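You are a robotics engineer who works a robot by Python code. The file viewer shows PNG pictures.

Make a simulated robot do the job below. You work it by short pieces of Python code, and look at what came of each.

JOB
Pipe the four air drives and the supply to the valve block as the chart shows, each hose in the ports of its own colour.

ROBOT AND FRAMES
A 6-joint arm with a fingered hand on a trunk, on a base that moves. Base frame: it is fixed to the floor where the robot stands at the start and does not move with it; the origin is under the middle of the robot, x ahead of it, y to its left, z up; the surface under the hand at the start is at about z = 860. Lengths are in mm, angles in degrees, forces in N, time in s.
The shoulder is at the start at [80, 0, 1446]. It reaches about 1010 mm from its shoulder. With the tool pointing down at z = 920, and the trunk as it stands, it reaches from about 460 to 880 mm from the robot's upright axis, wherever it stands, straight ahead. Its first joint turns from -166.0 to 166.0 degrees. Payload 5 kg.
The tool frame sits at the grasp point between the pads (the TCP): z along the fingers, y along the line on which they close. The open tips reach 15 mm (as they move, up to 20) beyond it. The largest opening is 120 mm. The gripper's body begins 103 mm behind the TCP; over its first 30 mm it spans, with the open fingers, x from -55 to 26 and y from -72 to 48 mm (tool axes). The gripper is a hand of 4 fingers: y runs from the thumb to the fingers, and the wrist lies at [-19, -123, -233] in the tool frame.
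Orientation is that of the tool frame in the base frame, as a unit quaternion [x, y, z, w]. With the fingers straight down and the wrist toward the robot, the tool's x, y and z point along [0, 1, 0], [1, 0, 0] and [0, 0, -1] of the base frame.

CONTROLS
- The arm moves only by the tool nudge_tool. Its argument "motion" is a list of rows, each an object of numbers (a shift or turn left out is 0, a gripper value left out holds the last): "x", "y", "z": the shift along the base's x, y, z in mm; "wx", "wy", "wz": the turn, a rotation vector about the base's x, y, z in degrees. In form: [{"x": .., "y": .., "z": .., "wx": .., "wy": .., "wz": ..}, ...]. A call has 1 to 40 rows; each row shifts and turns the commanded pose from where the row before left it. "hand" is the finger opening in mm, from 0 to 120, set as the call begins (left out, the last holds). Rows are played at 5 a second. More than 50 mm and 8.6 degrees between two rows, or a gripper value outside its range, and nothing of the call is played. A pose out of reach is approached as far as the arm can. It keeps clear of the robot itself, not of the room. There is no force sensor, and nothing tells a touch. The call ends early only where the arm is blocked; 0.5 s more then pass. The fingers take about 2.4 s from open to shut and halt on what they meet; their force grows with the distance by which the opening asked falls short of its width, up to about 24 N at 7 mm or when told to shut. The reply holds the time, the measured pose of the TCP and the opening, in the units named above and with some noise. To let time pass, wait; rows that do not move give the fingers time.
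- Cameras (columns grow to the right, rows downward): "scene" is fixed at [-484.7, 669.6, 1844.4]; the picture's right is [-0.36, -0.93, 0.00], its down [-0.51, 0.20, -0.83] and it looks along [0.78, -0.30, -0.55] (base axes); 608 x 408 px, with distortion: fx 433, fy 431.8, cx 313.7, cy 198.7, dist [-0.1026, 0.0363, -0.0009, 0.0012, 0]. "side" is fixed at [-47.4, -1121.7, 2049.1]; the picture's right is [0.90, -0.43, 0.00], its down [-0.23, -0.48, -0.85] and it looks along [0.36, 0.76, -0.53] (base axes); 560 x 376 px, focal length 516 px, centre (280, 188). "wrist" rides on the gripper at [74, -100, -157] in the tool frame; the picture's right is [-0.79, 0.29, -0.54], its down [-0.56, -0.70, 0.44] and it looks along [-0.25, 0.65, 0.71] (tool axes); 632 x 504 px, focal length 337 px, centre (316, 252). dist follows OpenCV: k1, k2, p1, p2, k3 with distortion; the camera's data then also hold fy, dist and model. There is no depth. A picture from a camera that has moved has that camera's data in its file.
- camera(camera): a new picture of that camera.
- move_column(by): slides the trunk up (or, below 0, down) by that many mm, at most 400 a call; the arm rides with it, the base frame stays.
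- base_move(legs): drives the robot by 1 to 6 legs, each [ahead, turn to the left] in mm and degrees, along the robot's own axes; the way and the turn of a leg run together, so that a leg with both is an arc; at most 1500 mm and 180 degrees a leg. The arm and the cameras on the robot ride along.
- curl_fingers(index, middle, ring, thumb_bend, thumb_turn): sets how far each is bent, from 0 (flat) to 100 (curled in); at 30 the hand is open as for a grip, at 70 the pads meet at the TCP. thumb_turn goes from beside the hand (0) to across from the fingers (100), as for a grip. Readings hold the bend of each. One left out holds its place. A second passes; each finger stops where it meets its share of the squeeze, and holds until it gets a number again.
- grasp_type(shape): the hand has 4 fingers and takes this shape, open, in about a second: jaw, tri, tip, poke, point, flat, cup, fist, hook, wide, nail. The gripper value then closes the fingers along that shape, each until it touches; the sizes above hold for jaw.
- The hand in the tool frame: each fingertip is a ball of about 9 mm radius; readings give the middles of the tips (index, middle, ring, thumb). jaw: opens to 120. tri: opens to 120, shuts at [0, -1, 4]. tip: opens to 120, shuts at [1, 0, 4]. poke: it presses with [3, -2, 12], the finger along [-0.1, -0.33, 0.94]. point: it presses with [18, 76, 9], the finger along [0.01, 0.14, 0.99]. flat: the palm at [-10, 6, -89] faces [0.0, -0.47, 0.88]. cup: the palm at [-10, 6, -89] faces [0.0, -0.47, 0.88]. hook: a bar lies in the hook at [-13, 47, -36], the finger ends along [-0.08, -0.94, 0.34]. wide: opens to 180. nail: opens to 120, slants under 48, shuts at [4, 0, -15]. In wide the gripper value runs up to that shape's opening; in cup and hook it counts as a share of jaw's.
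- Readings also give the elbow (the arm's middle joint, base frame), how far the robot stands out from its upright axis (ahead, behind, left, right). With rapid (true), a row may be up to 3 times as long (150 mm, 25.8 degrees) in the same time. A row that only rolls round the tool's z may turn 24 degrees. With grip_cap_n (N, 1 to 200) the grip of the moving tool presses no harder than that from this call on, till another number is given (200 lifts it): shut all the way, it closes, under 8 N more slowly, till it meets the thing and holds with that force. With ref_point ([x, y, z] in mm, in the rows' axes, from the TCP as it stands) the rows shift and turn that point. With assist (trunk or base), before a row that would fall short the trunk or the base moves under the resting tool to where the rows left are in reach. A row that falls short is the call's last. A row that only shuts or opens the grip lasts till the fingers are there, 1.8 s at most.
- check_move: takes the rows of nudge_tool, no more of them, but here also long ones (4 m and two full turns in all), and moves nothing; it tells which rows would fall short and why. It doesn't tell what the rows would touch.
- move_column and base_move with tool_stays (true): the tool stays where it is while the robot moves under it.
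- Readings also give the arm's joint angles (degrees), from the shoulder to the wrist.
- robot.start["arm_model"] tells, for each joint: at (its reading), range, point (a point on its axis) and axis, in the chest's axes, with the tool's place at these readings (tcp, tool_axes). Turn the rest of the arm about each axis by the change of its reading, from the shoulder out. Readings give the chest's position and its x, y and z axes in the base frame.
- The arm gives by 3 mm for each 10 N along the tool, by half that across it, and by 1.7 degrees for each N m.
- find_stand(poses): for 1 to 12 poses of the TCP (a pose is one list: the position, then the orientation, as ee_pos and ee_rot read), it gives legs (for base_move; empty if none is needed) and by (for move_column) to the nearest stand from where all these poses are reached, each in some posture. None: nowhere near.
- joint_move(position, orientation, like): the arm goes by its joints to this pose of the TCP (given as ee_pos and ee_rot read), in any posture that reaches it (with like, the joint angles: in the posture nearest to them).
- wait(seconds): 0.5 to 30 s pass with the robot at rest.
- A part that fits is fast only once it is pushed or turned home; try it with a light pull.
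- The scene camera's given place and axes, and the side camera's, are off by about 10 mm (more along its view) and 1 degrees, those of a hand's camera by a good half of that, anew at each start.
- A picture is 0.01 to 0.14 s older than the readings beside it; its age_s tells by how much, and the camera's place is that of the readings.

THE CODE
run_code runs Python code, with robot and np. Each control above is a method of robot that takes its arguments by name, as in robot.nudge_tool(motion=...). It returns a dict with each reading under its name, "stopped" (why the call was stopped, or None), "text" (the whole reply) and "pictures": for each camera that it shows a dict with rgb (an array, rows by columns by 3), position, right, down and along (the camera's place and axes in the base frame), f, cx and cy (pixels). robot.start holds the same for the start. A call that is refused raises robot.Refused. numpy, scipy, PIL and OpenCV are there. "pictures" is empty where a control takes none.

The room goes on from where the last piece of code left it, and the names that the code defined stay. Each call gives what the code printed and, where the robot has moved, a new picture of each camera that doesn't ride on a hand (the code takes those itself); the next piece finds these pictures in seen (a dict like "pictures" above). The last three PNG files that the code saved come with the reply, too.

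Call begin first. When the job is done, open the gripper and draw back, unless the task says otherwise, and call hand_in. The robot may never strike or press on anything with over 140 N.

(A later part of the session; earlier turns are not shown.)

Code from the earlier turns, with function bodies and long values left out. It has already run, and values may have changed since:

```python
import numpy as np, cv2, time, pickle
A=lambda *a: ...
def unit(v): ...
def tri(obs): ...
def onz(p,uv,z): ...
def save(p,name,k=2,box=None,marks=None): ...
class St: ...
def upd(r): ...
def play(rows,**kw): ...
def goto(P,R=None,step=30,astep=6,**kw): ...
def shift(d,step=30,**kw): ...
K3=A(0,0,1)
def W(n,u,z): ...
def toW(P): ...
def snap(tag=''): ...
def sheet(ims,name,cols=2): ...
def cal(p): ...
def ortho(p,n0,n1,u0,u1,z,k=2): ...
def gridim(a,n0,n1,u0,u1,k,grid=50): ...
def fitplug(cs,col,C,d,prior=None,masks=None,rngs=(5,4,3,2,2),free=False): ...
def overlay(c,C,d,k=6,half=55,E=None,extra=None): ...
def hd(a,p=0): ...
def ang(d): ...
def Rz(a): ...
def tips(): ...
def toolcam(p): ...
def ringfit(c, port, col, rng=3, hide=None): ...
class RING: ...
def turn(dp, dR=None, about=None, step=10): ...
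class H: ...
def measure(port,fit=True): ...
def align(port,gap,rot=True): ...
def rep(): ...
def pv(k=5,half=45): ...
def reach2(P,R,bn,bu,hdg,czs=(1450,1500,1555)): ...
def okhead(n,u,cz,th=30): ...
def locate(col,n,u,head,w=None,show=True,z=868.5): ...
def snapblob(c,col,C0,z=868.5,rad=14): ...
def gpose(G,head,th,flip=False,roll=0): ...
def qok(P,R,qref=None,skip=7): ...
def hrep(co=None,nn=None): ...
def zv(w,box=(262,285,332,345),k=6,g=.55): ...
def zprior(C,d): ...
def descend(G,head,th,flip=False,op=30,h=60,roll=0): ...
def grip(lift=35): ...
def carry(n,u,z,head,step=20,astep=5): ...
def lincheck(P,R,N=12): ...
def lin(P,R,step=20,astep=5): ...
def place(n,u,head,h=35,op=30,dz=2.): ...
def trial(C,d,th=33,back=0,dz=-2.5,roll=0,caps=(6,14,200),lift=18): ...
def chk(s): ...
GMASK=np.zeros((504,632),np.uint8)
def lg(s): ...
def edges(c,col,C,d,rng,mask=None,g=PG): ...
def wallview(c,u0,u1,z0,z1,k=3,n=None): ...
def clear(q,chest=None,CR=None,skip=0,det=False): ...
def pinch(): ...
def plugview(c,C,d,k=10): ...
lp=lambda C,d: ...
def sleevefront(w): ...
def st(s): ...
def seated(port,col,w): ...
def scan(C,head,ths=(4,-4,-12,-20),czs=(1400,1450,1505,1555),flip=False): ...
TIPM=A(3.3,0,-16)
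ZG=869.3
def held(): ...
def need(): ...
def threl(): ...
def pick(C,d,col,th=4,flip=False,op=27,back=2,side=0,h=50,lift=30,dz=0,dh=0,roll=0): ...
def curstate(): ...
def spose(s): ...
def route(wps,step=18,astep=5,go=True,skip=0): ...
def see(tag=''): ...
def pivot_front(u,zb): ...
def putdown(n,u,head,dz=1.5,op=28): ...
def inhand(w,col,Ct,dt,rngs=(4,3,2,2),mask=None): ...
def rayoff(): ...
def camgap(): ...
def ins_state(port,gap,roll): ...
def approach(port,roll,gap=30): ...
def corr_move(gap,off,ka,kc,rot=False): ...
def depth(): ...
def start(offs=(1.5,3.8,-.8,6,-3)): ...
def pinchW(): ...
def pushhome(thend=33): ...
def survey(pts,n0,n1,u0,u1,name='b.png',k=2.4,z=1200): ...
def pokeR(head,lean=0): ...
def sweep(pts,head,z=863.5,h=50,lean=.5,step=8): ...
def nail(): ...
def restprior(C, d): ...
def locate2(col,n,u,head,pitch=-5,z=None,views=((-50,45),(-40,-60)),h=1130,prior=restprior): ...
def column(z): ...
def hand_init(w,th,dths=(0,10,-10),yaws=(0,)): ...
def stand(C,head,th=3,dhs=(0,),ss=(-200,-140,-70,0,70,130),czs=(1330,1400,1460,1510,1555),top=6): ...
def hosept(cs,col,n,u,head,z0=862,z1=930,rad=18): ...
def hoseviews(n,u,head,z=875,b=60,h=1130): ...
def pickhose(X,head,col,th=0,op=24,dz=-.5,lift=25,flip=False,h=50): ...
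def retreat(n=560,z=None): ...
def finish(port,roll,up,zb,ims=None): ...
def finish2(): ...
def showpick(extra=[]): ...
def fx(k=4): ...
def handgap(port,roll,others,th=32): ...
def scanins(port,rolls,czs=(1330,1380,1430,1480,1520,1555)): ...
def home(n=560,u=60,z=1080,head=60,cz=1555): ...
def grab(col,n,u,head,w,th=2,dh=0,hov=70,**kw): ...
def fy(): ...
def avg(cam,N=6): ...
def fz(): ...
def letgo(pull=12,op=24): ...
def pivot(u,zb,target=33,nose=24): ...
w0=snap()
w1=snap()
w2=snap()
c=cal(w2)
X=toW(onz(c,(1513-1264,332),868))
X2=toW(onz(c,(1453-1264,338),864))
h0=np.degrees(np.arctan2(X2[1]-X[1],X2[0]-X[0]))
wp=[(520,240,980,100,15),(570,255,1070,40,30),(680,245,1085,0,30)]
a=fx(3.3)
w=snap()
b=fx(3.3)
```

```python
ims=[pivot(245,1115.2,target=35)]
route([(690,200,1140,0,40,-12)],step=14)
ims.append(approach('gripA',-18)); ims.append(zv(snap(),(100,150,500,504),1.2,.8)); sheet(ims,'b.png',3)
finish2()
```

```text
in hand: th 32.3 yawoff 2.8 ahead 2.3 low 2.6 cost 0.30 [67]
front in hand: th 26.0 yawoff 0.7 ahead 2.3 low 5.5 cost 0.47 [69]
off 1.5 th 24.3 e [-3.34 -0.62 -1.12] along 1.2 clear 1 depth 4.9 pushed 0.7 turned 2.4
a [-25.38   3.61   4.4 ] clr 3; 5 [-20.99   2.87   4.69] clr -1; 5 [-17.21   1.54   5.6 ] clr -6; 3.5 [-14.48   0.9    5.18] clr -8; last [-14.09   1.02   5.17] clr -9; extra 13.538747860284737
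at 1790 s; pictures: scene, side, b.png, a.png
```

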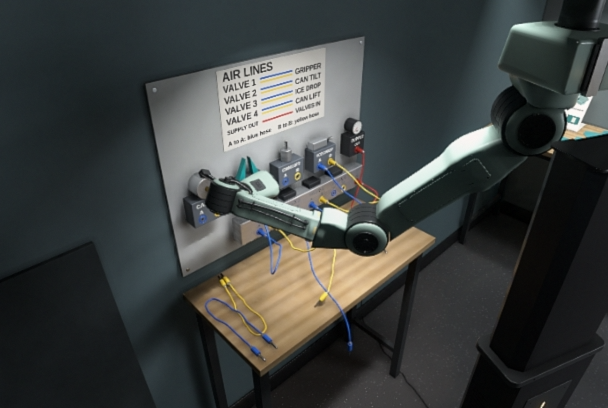

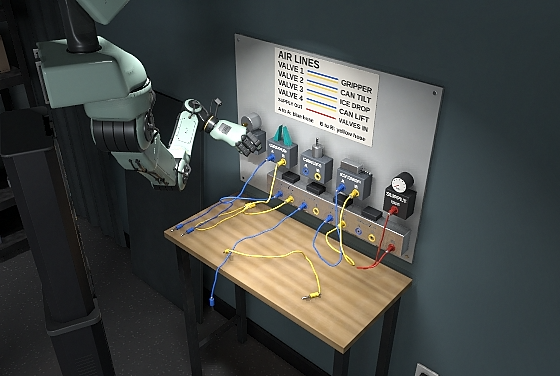

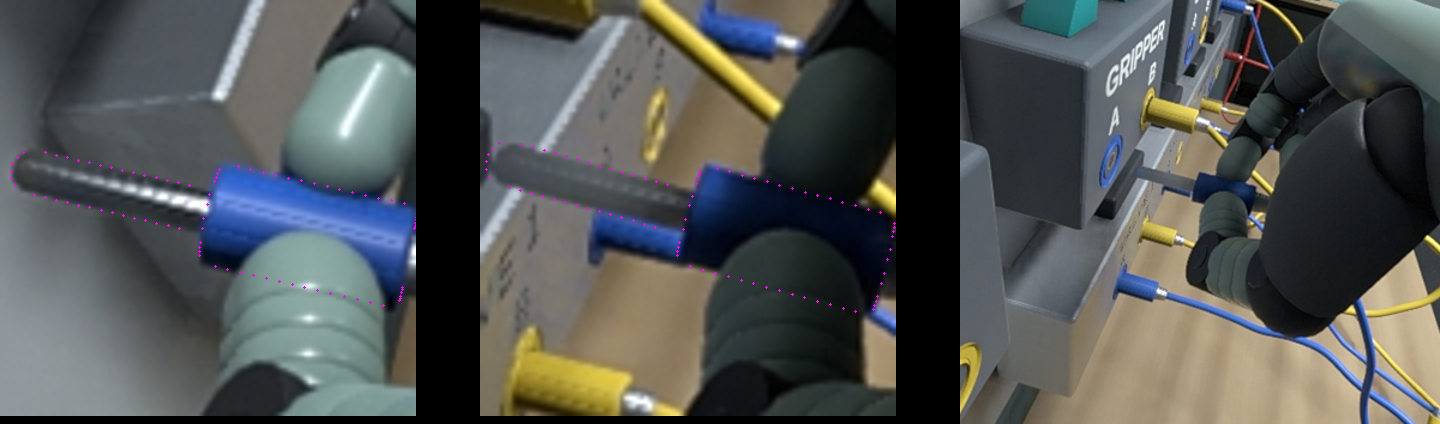

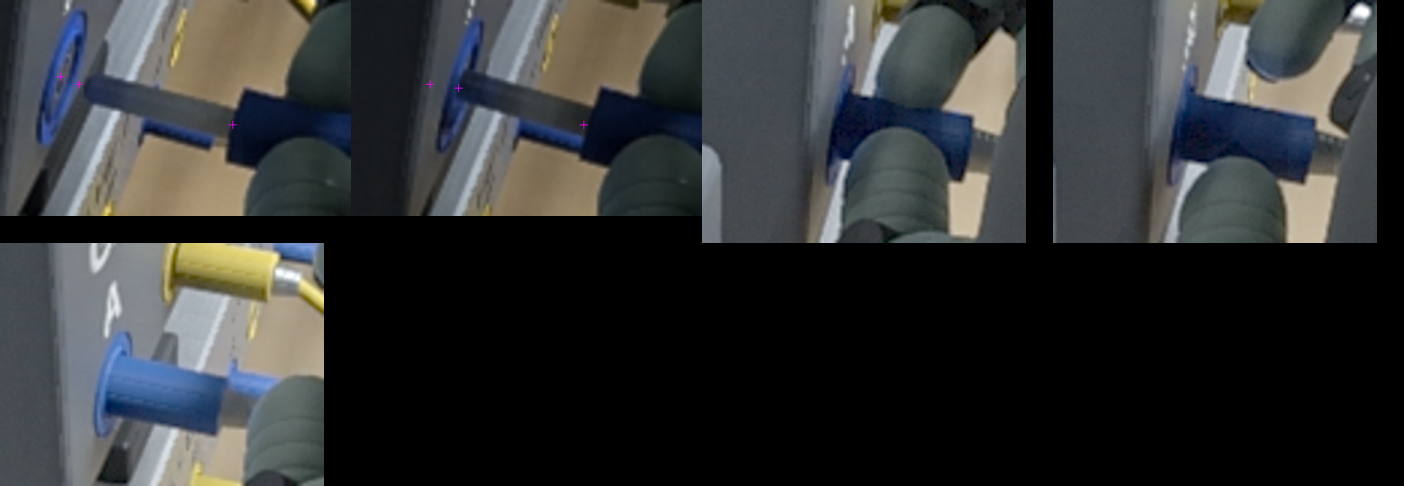

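```python
route([(600,170,1230,10,30,0),(520,-60,1180,70,15,0),(470,-230,1030,120,5,0)],step=22); w=snap()
save(w,'b.png',1.4); gridim(ortho(cal(w),400,700,-330,0,866,2.6),400,700,-330,0,2.6).save('a.png')
for ro in (0,4,8,12): print(ro,handgap('v2B',ro,['v2A','v3A','iceA','gripB']))
```

```text
Traceback (most recent call last):
  File "code178", line 1, in <module>
    route([(600,170,1230,10,30,0),(520,-60,1180,70,15,0),(470,-230,1030,120,5,0)],step=22); w=snap()
    ~~~~~^^^^^^^^^^^^^^^^^^^^^^^^^^^^^^^^^^^^^^^^^^^^^^^^^^^^^^^^^^^^^^^^^^^^^^^^^^^^^^^^^
Exception: route not feasible (-99, array([ 600.,  170., 1230.,   10.,   30.,    0.]), array([ -62.,   26.,    0.,  107.,  -54., -115.,   98.]))
at 1790 s; pictures: none, as the robot has not moved
```

```python
print(curstate())
wp=[(610,170,1200,10,50,0),(540,-60,1170,50,35,0),(480,-200,1080,100,15,0),(470,-250,1020,120,5,0)]
print(route(wp,go=False)); route(wp,step=22); w=snap()
save(w,'b.png',1.4); gridim(ortho(cal(w),400,700,-330,0,866,2.6),400,700,-330,0,2.6).save('a.png')
for ro in (0,4,8,12): print(ro,handgap('v2B',ro,['v2A','v3A','iceA','gripB']))
```

```text
[ 684.5   170.36 1195.47   -5.38   32.2   -16.49]
(np.float64(6.2), array([ 672.,  170., 1196.,   -3.,   35.,  -14.]), array([ -62.,   35.,    0.,   76.,  -66., -109.,  116.]))
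0 ({'v2A': (-1, 13), 'v3A': (10, 4), 'iceA': (77, 7), 'gripB': (35, 20)}, 19)
4 ({'v2A': (0, 13), 'v3A': (6, 4), 'iceA': (77, 7), 'gripB': (48, 20)}, 19)
8 ({'v2A': (3, 13), 'v3A': (2, 4), 'iceA': (77, 7), 'gripB': (60, 20)}, 19)
12 ({'v2A': (5, 13), 'v3A': (-2, 4), 'iceA': (79, 7), 'gripB': (74, 20)}, 19)
at 1798 s; pictures: scene, side, b.png, a.png
```

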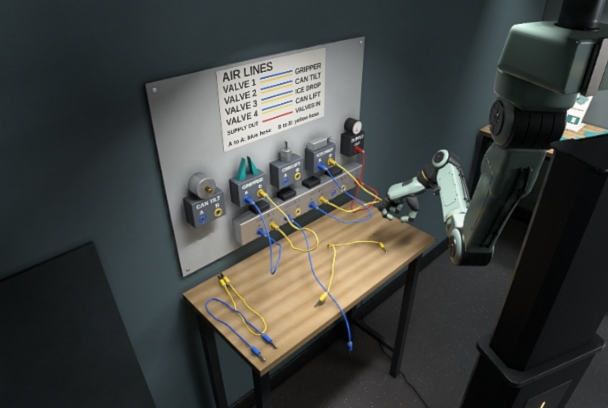

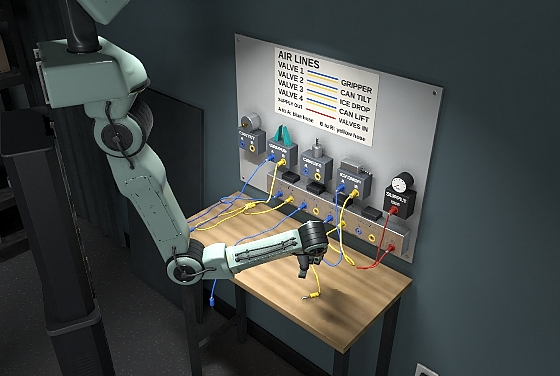

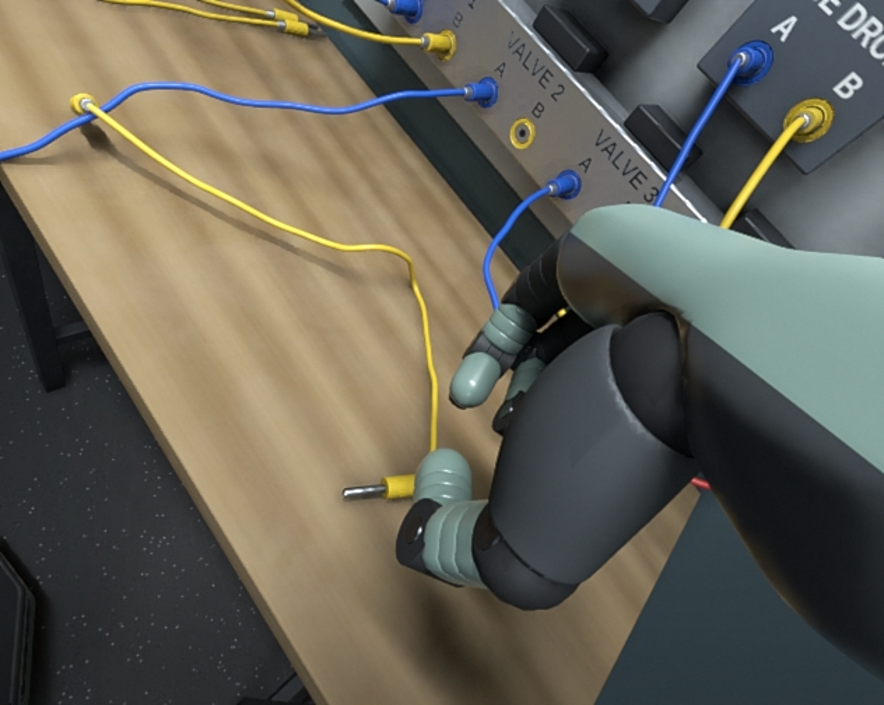

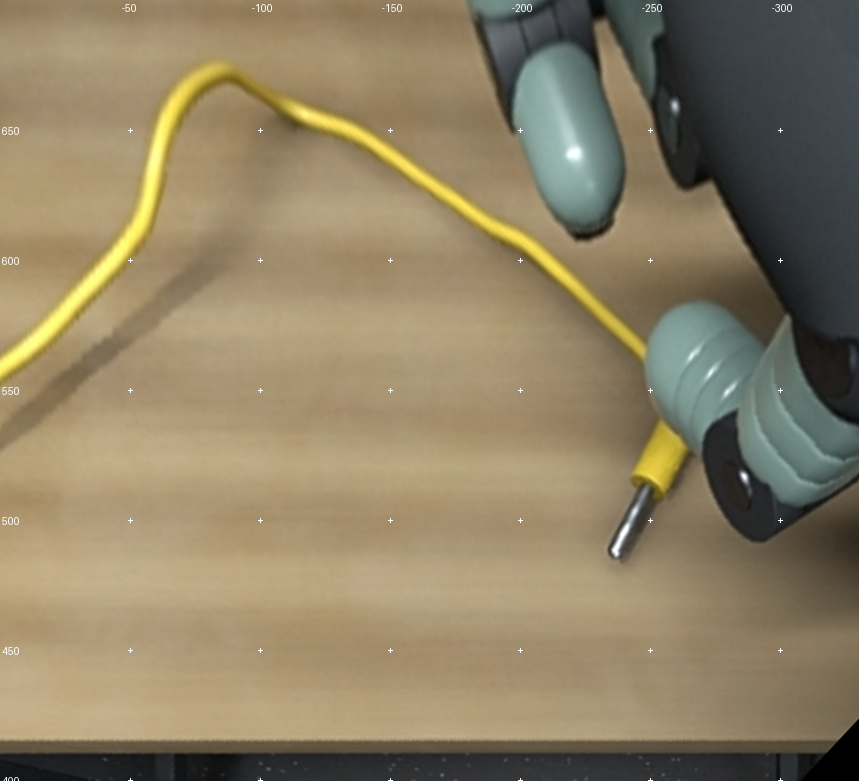

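```python
route([(480,-300,1000,100,5,0)],step=20); w=snap()
grab('y',524,-256,155,w,hov=55)
route([(480,-250,905,150,4)],step=10)
sheet(fx(3.3),'b.png')
```

```text
plug [ 522.44 -256.14  869.32] [152.05  -2.79] cost 0.40 [86]
[ 523.41 -256.3   867.04] [151.28  -3.54] cost 0.35 [86, 86]
at [0.91 1.7  1.09]
in hand: th -0.7 yawoff -5.5 ahead 1.6 low 1.0 cost 0.21 [62]
[ 525.69 -255.52  894.19  151.47    1.79    0.12]
at 1814 s; pictures: scene, side, a.png, b.png
```

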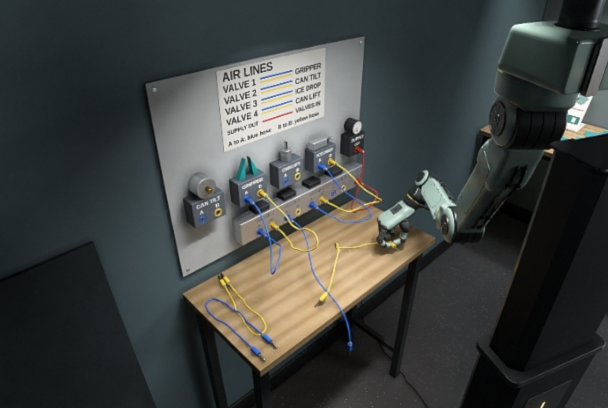

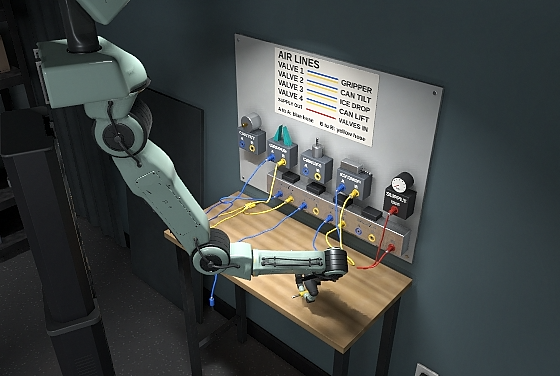

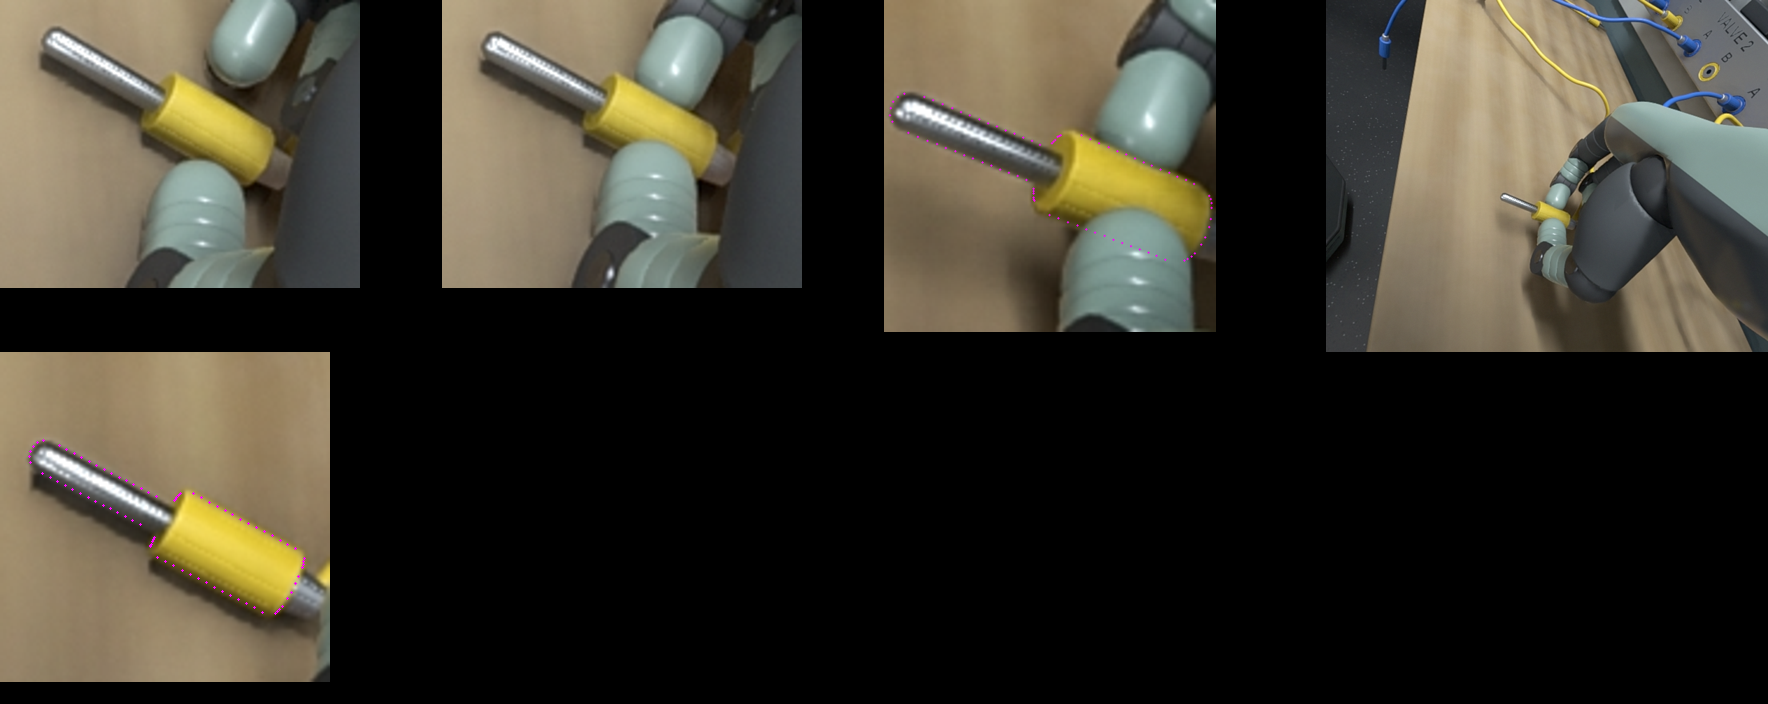

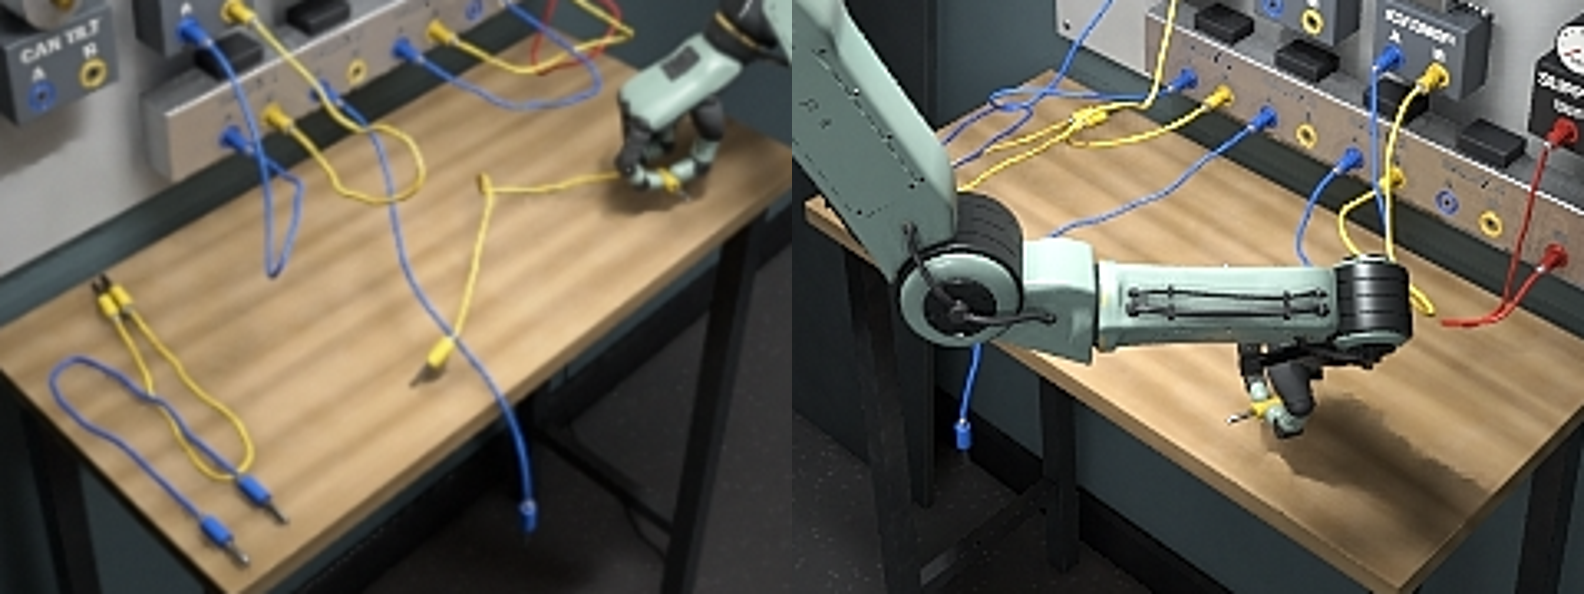

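```python
wp=[(485,-220,1000,115,15),(540,-130,1100,50,32),(680,-40,1085,0,28)]
print(route(wp,go=False)); route(wp,step=14); w=snap(); need(); hand_init(w,0); ims=[overlay(toolcam(w),H.C,H.d,4,52)]
if abs(threl())>8: H.d=unit([1,-.05,0.])
ims.append(pivot(-40,1115.2,target=35)); ims.append(approach('v2B',6)); ims.append(zv(snap(),(100,150,500,504),1.2,.8))
sheet(ims,'a.png',4)
```

```text
(np.float64(16.8), array([ 483., -231.,  964.,  128.,   11.,    0.]), array([ 20.,  14.,   0.,  84.,  40., -98., -71.]))
in hand: th -2.7 yawoff -1.1 ahead 2.1 low 2.9 cost 0.61 [62]
in hand: th 30.3 yawoff 5.4 ahead 2.2 low 3.2 cost 0.29 [69]
front in hand: th 29.4 yawoff 4.9 ahead 2.6 low 4.0 cost 0.15 [70]
at 1832 s; pictures: scene, side, a.png
```

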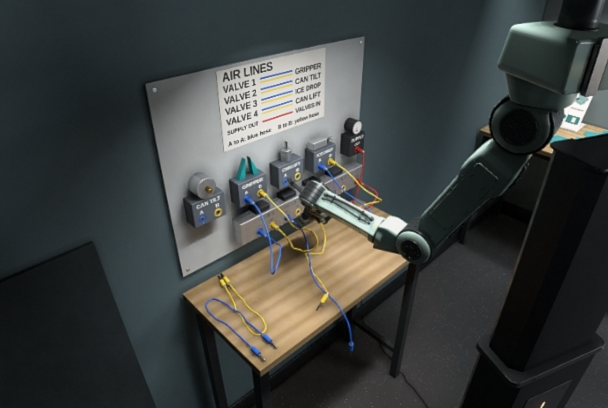

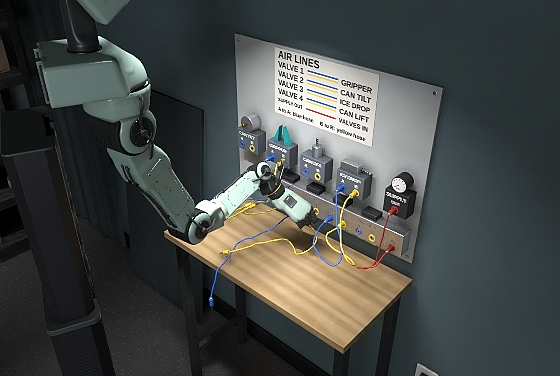

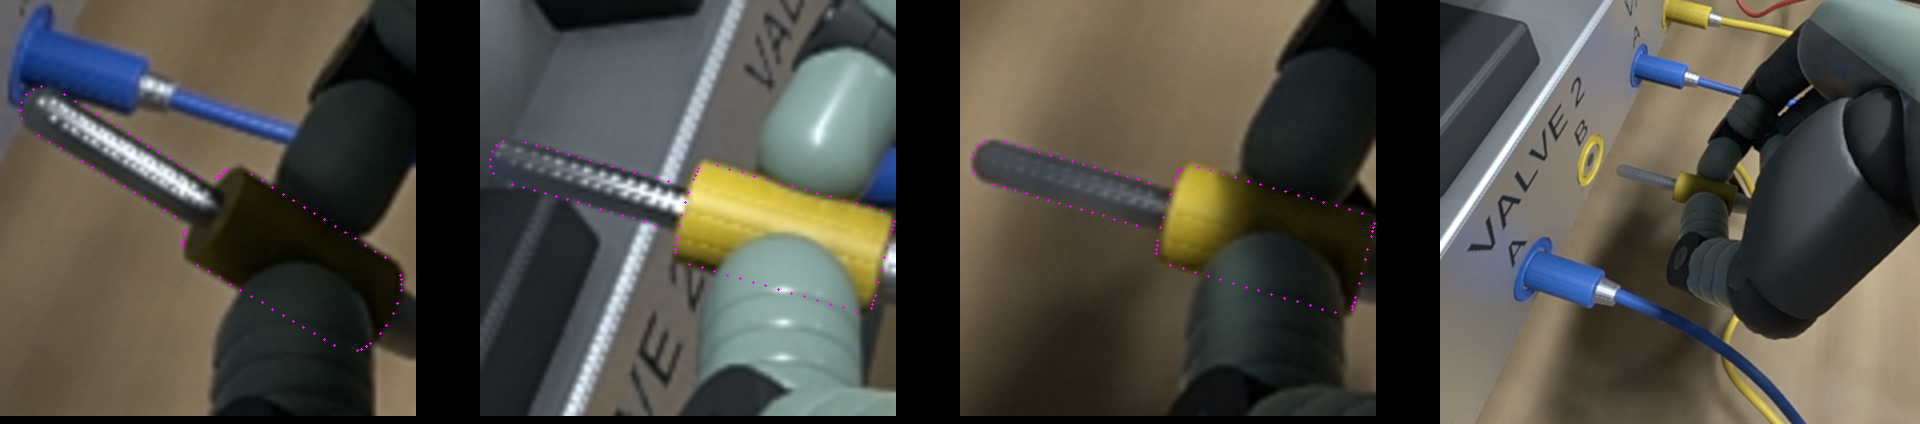

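```python
letgo.__defaults__=(12,22)
finish2(); print(tips().ravel())
```

```text
off 1.5 th 28.9 e [-2.69 -0.89 -1.35] along 1.6 clear 45 depth 5.3 pushed 0.4 turned 1.3
a [-28.07  -1.83   2.88] clr 32; 5 [-24.57  -1.05   3.78] clr 27; 5 [-19.27  -0.61   3.98] clr 22; 5 [-14.51   0.06   3.78] clr 17; 2.5 [-14.06   0.09   4.58] clr 15; last [-10.64  -1.82   3.98] clr 14; extra 17.5
[  4.1  20.8 -15.4 -10.9  -3.5 -56.  -33.2  -8.9 -65.5   3.2 -22.  -16.4]
at 1853 s; pictures: scene, side, a.png
```

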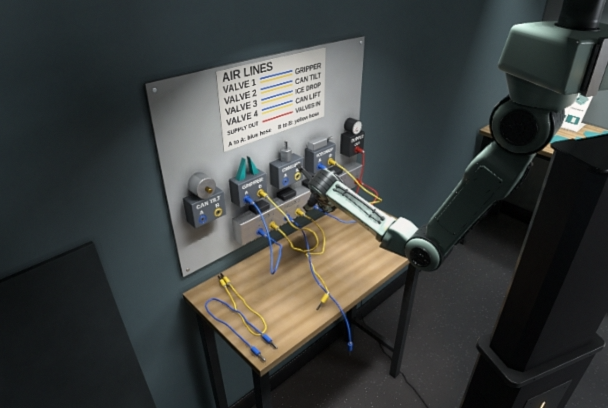

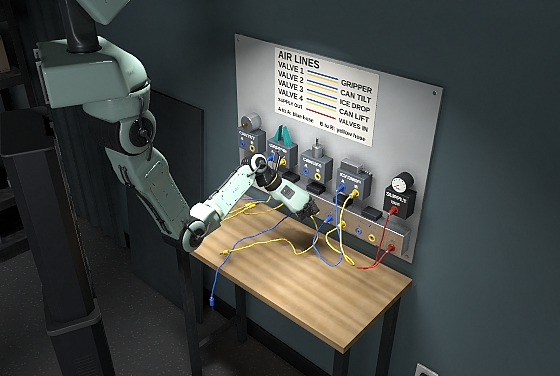

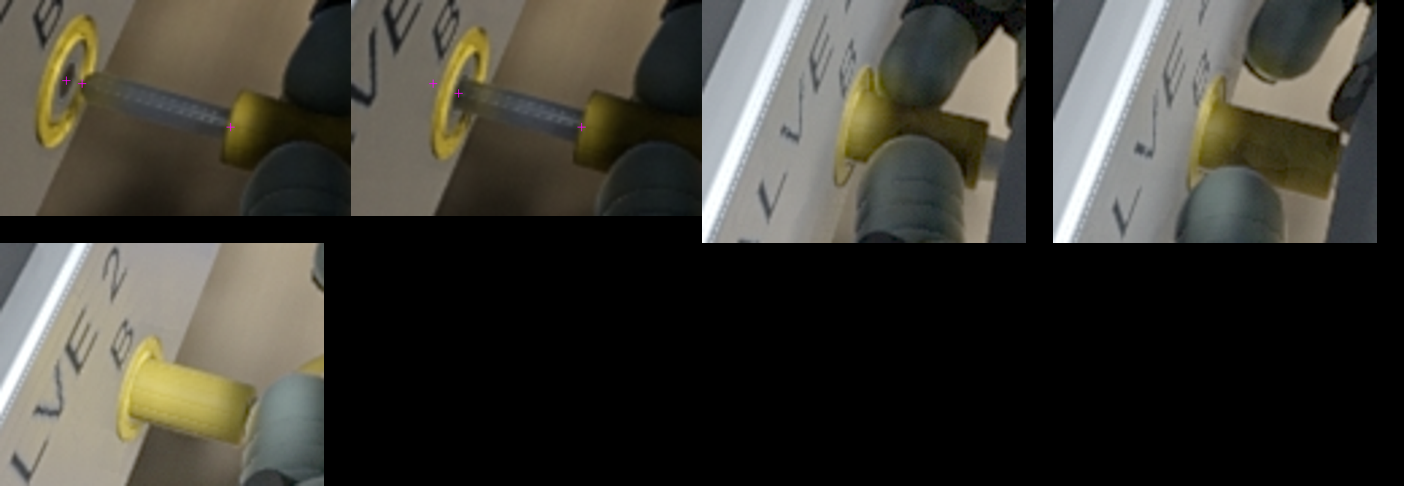

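```python
wp=[(620,-90,1120,10,35,0),(500,-60,1130,70,20,0),(450,20,1050,110,5,0)]
print(route(wp,go=False)); route(wp[:1],step=14); a=fx(3); route(wp[1:],step=20); w1=snap()
route([(440,70,1020,130,5,0)],step=20); w2=snap()
sheet(a+[save(w1,None,1.1),save(w2,None,1.1)],'a.png')
```

```text
(np.float64(12.4), array([ 500.,  -60., 1130.,   70.,   20.,    0.]), array([ -8.,  -7.,   0., 135.,  12., -87.,  17.]))
at 1862 s; pictures: scene, side, a.png
```

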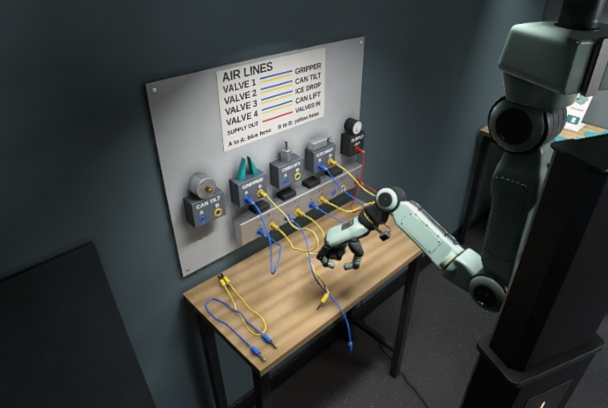

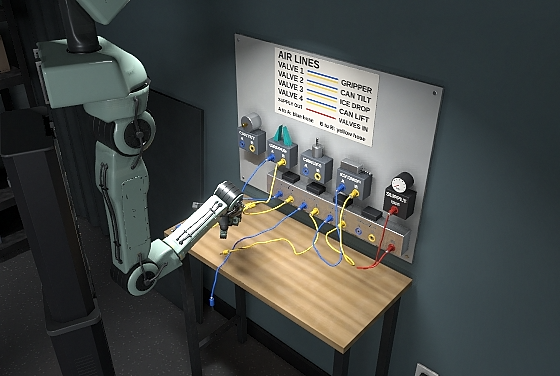

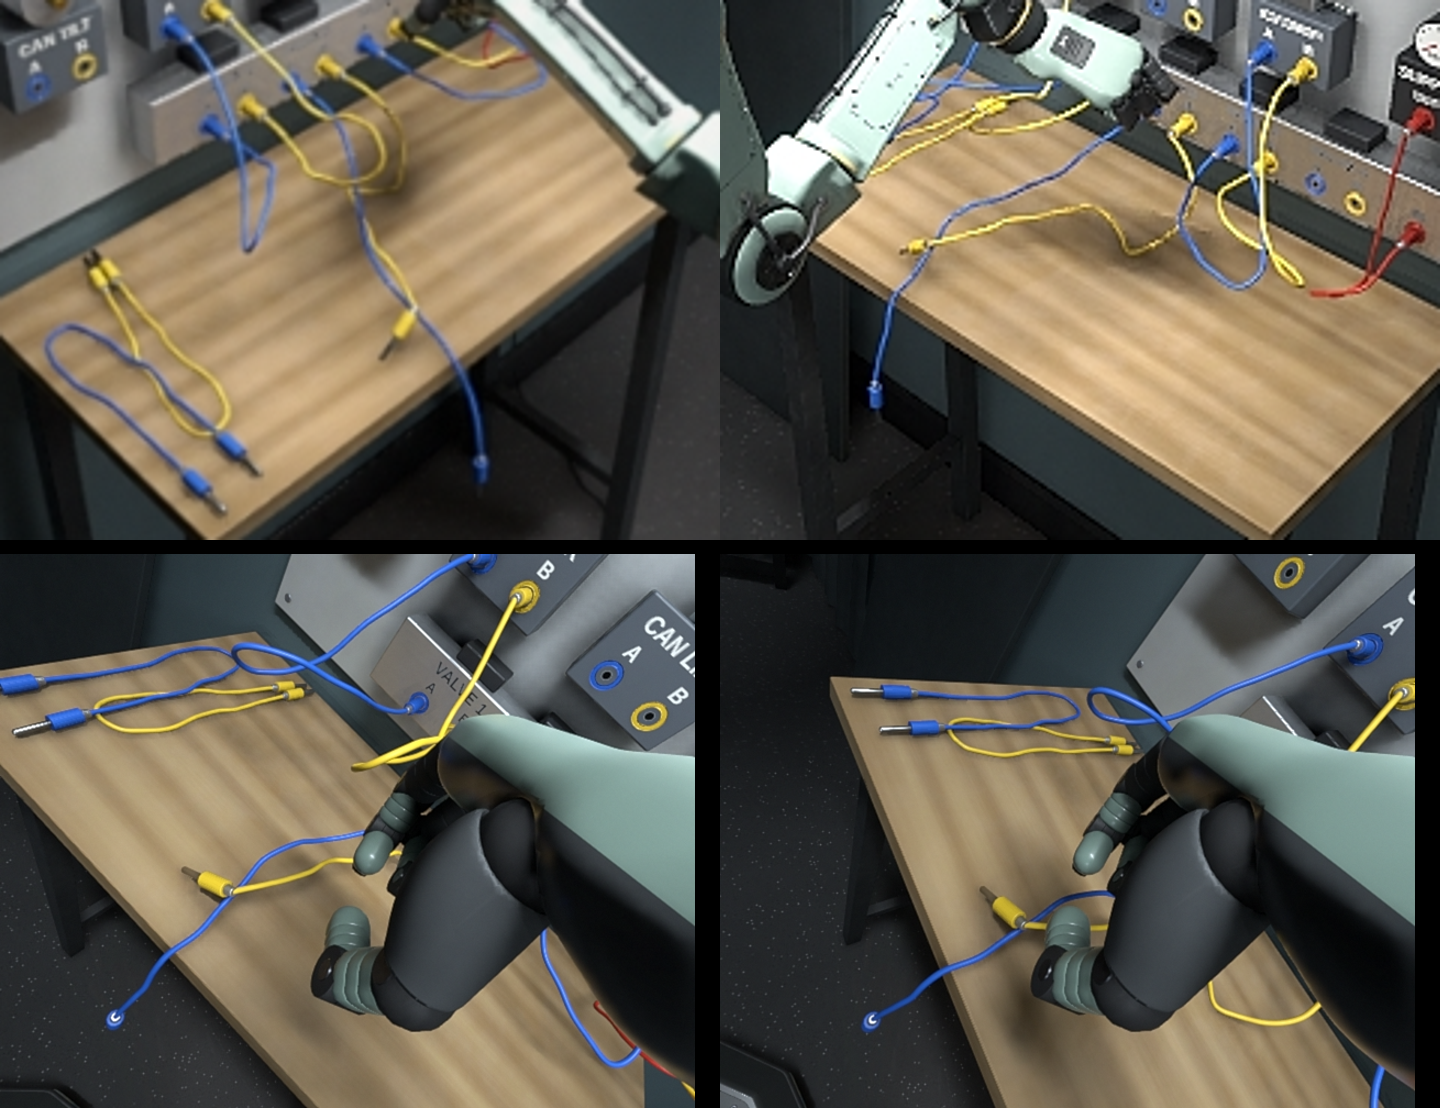

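```python
c1,c2=cal(w1),cal(w2)
Xc,e=tri([(c1,(214/1.1,(883-554)/1.1)),(c2,((1008-720)/1.1,(911-554)/1.1))]); Xt,e2=tri([(c1,(184/1.1,(870-554)/1.1)),(c2,((983-720)/1.1,(889-554)/1.1))])
print(toW(Xc),e,toW(Xt),e2,ang(unit(Xt-Xc)))
route([(455,150,1000,120,5,0)],step=20); w3=snap(); c3=cal(w3)
C,d=fitplug([c1,c2,c3],'y',Xc,unit(Xt-Xc),prior=restprior,rngs=(6,4,3,2,2)); print(toW(C),ang(d),'cost %.2f'%fitplug.cost,fitplug.n)
sheet([overlay(c,C,d,4,50) for c in (c1,c2,c3)]+[save(w3,None,.8)],'a.png',4)
```

```text
[474.41 102.51 874.25] [0.3, 0.3] [468.39 132.1  860.55] [0.1, 0.1] [101.51 -24.41]
[466.13  99.28 890.34] [ 88.35 -39.13] cost 0.49 [84, 84, 37]
at 1864 s; pictures: scene, side
```

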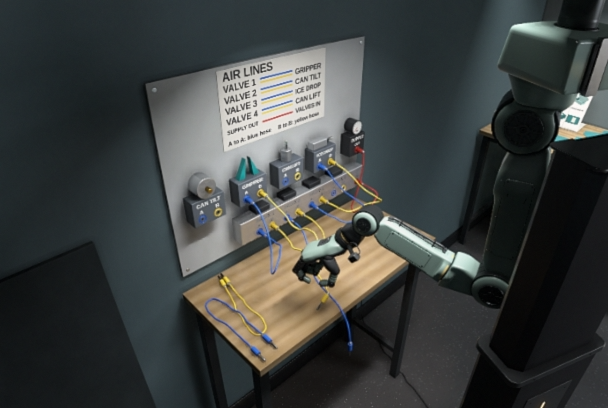

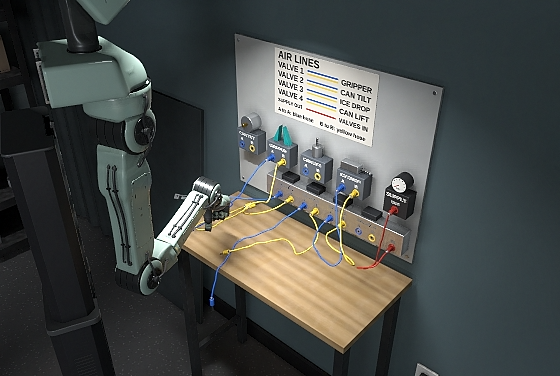

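```python
route([(455,110,980,165,3,0),(485,80,965,170,3,0)],step=18); wa=snap()
route([(455,70,965,90,3,0)],step=18); wb=snap()
route([(440,80,965,25,3,0)],step=18); wc=snap()
cs=[cal(x) for x in (wa,wb,wc)]+[c1,c2]
C,d=fitplug(cs,'y',C,d,prior=restprior,rngs=(8,6,4,3,2,2)); print(toW(C),ang(d),'cost %.2f'%fitplug.cost,fitplug.n)
sheet([overlay(c,C,d,4,55) for c in cs[:3]]+[save(x,None,.9) for x in (wa,wb,wc)],'a.png',3)
```

```text
[466.78  99.2  888.72] [ 89.08 -38.8 ] cost 0.43 [80, 86, 86, 83, 84]
at 1875 s; pictures: scene, side, a.png
```

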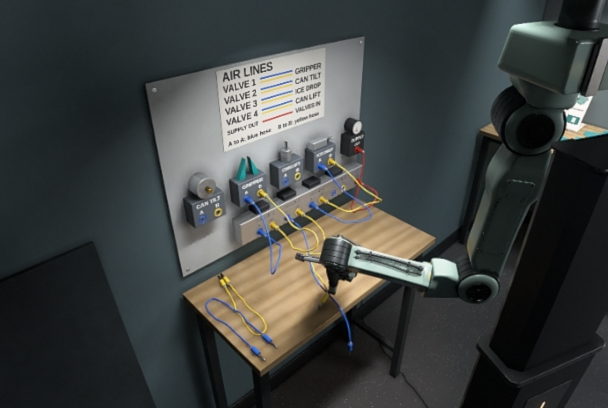

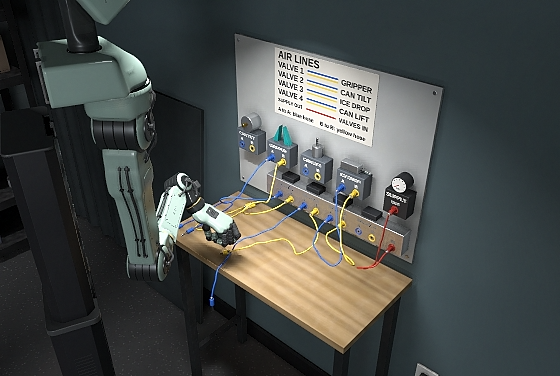

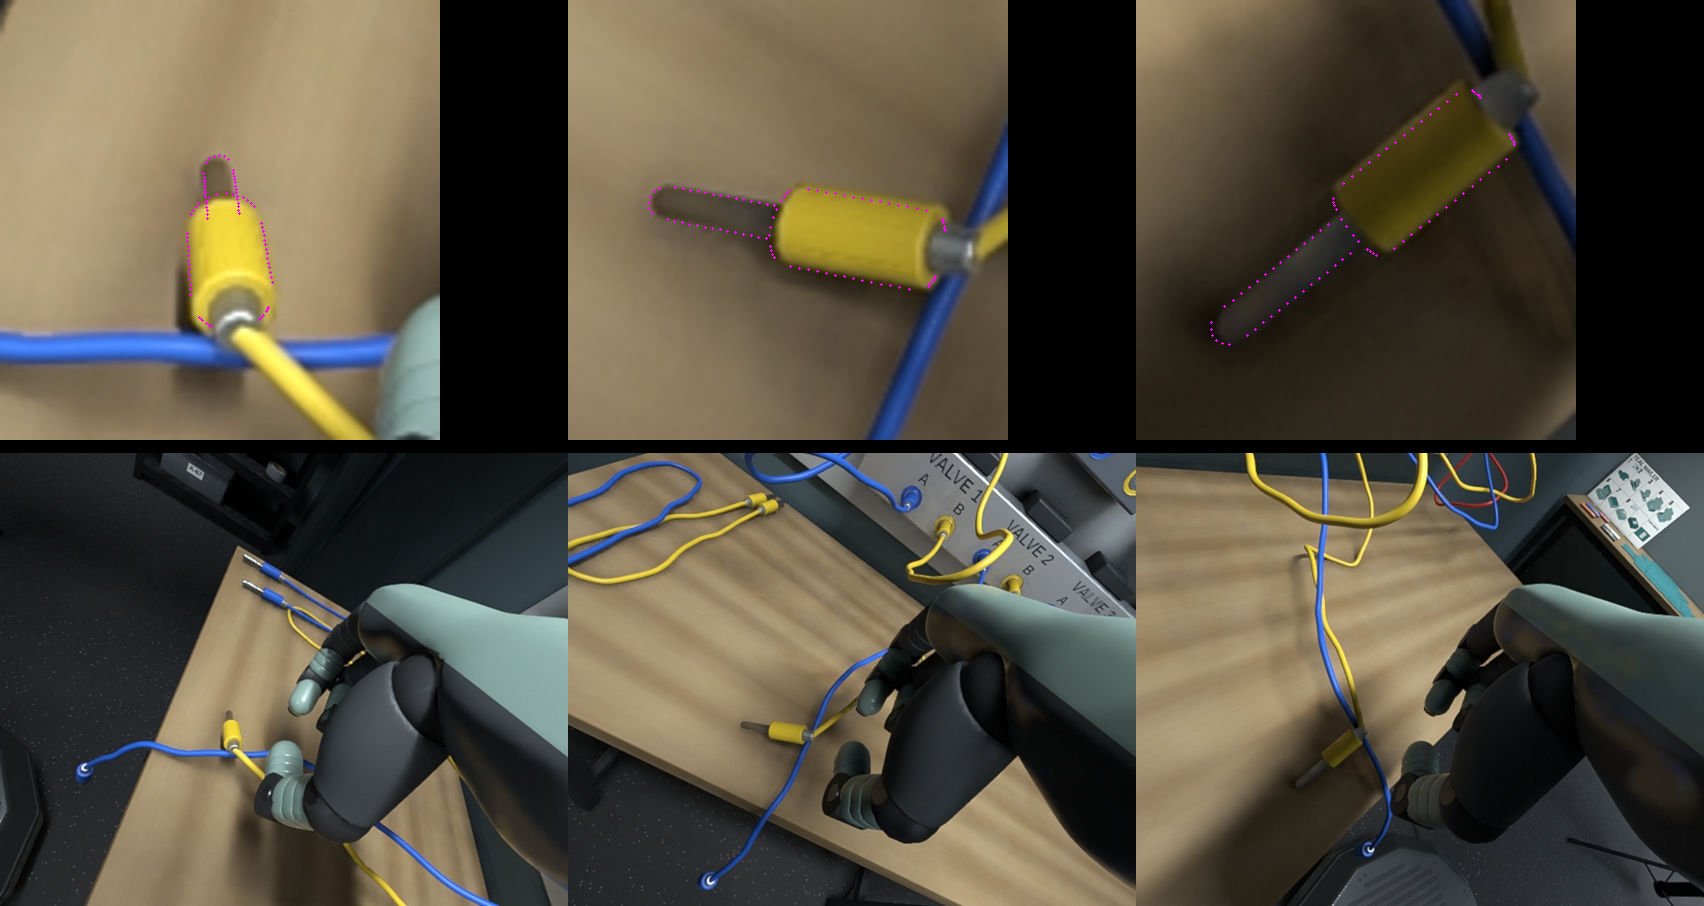

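```python
head=89; th=-12; up=unit(np.cross(d,np.cross(K3,d))); up*=np.sign(up[2])
G=C-d*0.5+up*0.5
print(qok(*gpose(G,head,th)))
Gw=toW(G); G1=toW(G+up*45); G2=toW(G+up*16)
route([(*(G1+[0,0,25]),head,th,0)],step=18); play([{}],hand=26,grip_cap_n=200)
route([(*G2,head,th,0)],step=10); upd(robot.wait(seconds=.5)); goto(*gpose(G+up*14,head,th),step=12)
e1=G+up*14-St.P-St.R@TIPM; shift(e1*.5-up*14,step=5); w=snap(); print('at',toW(St.P+St.R@TIPM-G))
C1,d1=fitplug([cal(w)],'y',C,d,prior=lambda C_,d_:A([(C_-C)@W(1,0,0)/1.,(d_-d)@W(1,0,0)*20]),masks=[GMASK],rngs=(5,3,2)); print(toW(C1),ang(d1),fitplug.cost,fitplug.n)
sheet([overlay(cal(w),C,d,6,55),zv(w,(0,0,632,504),1.3,.8)],'a.png')
```

```text
(array([-53.83,  -9.8 ,   0.  ,  99.26, -31.7 , -63.53,  35.96]), np.float64(46.99591702377745))
at [-0.29  0.8   1.75]
[467.51  92.54 883.24] [ 86.8  -32.59] 0.17984271405858432 [72]
at 1883 s; pictures: scene, side, a.png
```

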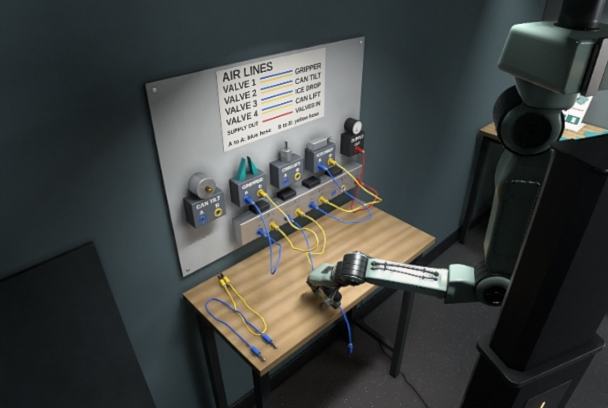

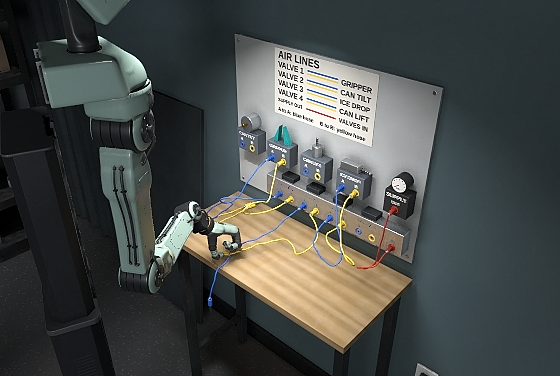

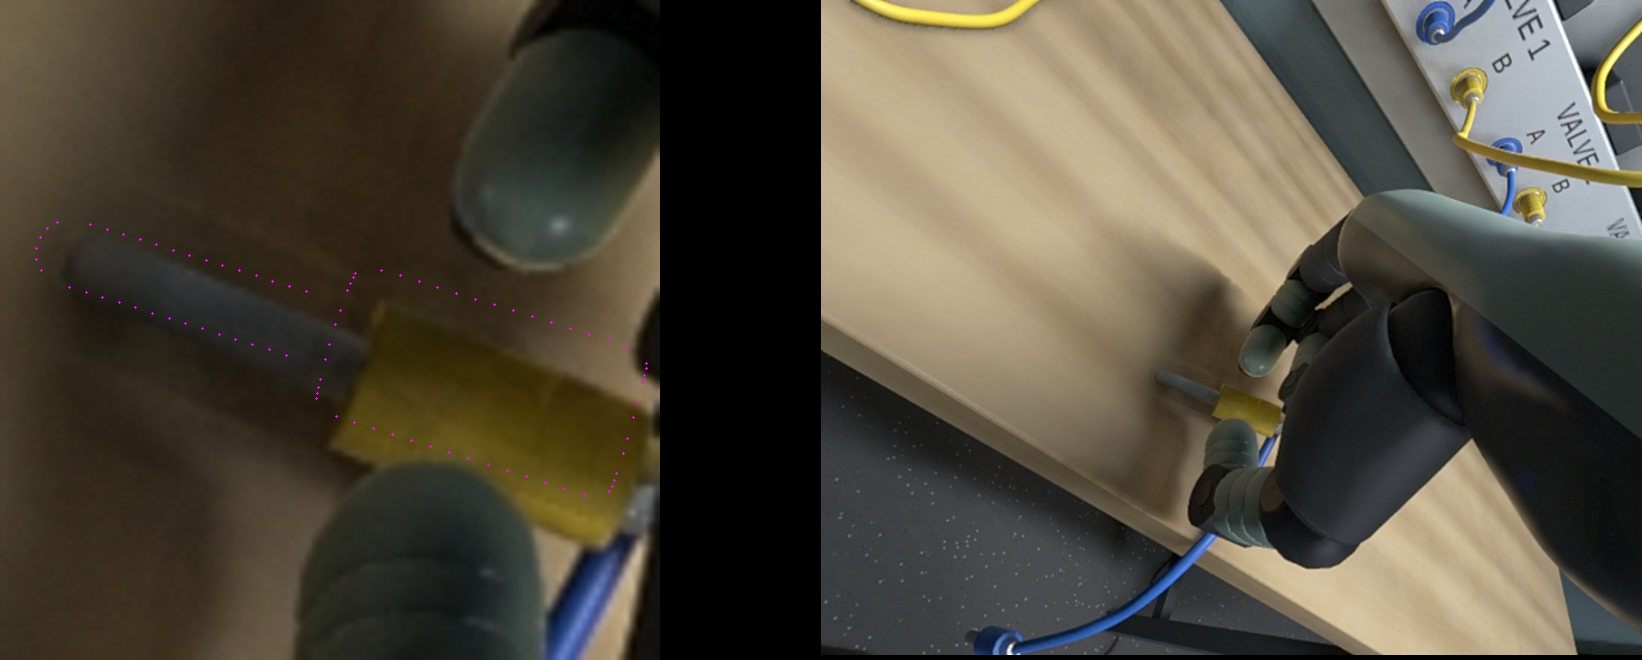

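```python
def track(C,d,col,head,th,N=4,back=1.,tol=2.):
    ims=[]
    for k in range(N):
        up=unit(np.cross(d,np.cross(K3,d))); up*=np.sign(up[2]); G=C-d*back; G[2]=max(G[2],ZG)
        e=G-St.P-St.R@TIPM; print('err',toW(e))
        if k and np.linalg.norm(e)<tol: break
        shift(e,step=5); w=snap(); side=np.cross(K3,hd(head)); C0,d0=C,d
        C,d=fitplug([cal(w)],col,C,d,prior=lambda C_,d_:np.r_[(C_-C0)@side/1.5,(d_-d0)@side*15,restprior(C_,d_)[0]],masks=[GMASK],rngs=(8,5,3,2)); print(toW(C),ang(d),'%.2f'%fitplug.cost,fitplug.n)
        ims.append(overlay(cal(w),C,d,4,55))
    return C,d,ims
C2_,d2_,ims=track(C1,d1,'y',head,th); sheet(ims,'a.png',4)
```

```text
err [ 0.97 -8.22 -7.4 ]
[468.11  86.33 878.72] [ 90.67 -21.06] 0.21 [65]
err [-0.35 -4.96 -4.89]
[468.3   82.98 877.82] [ 89.03 -19.02] 0.21 [61]
err [ 0.54 -4.61 -2.13]
[467.59  81.6  877.16] [ 90.08 -18.35] 0.25 [56]
err [ 0.81 -2.48 -0.09]
[468.86  80.9  877.02] [ 90.09 -18.03] 0.21 [60]
at 1889 s; pictures: scene, side, a.png
```

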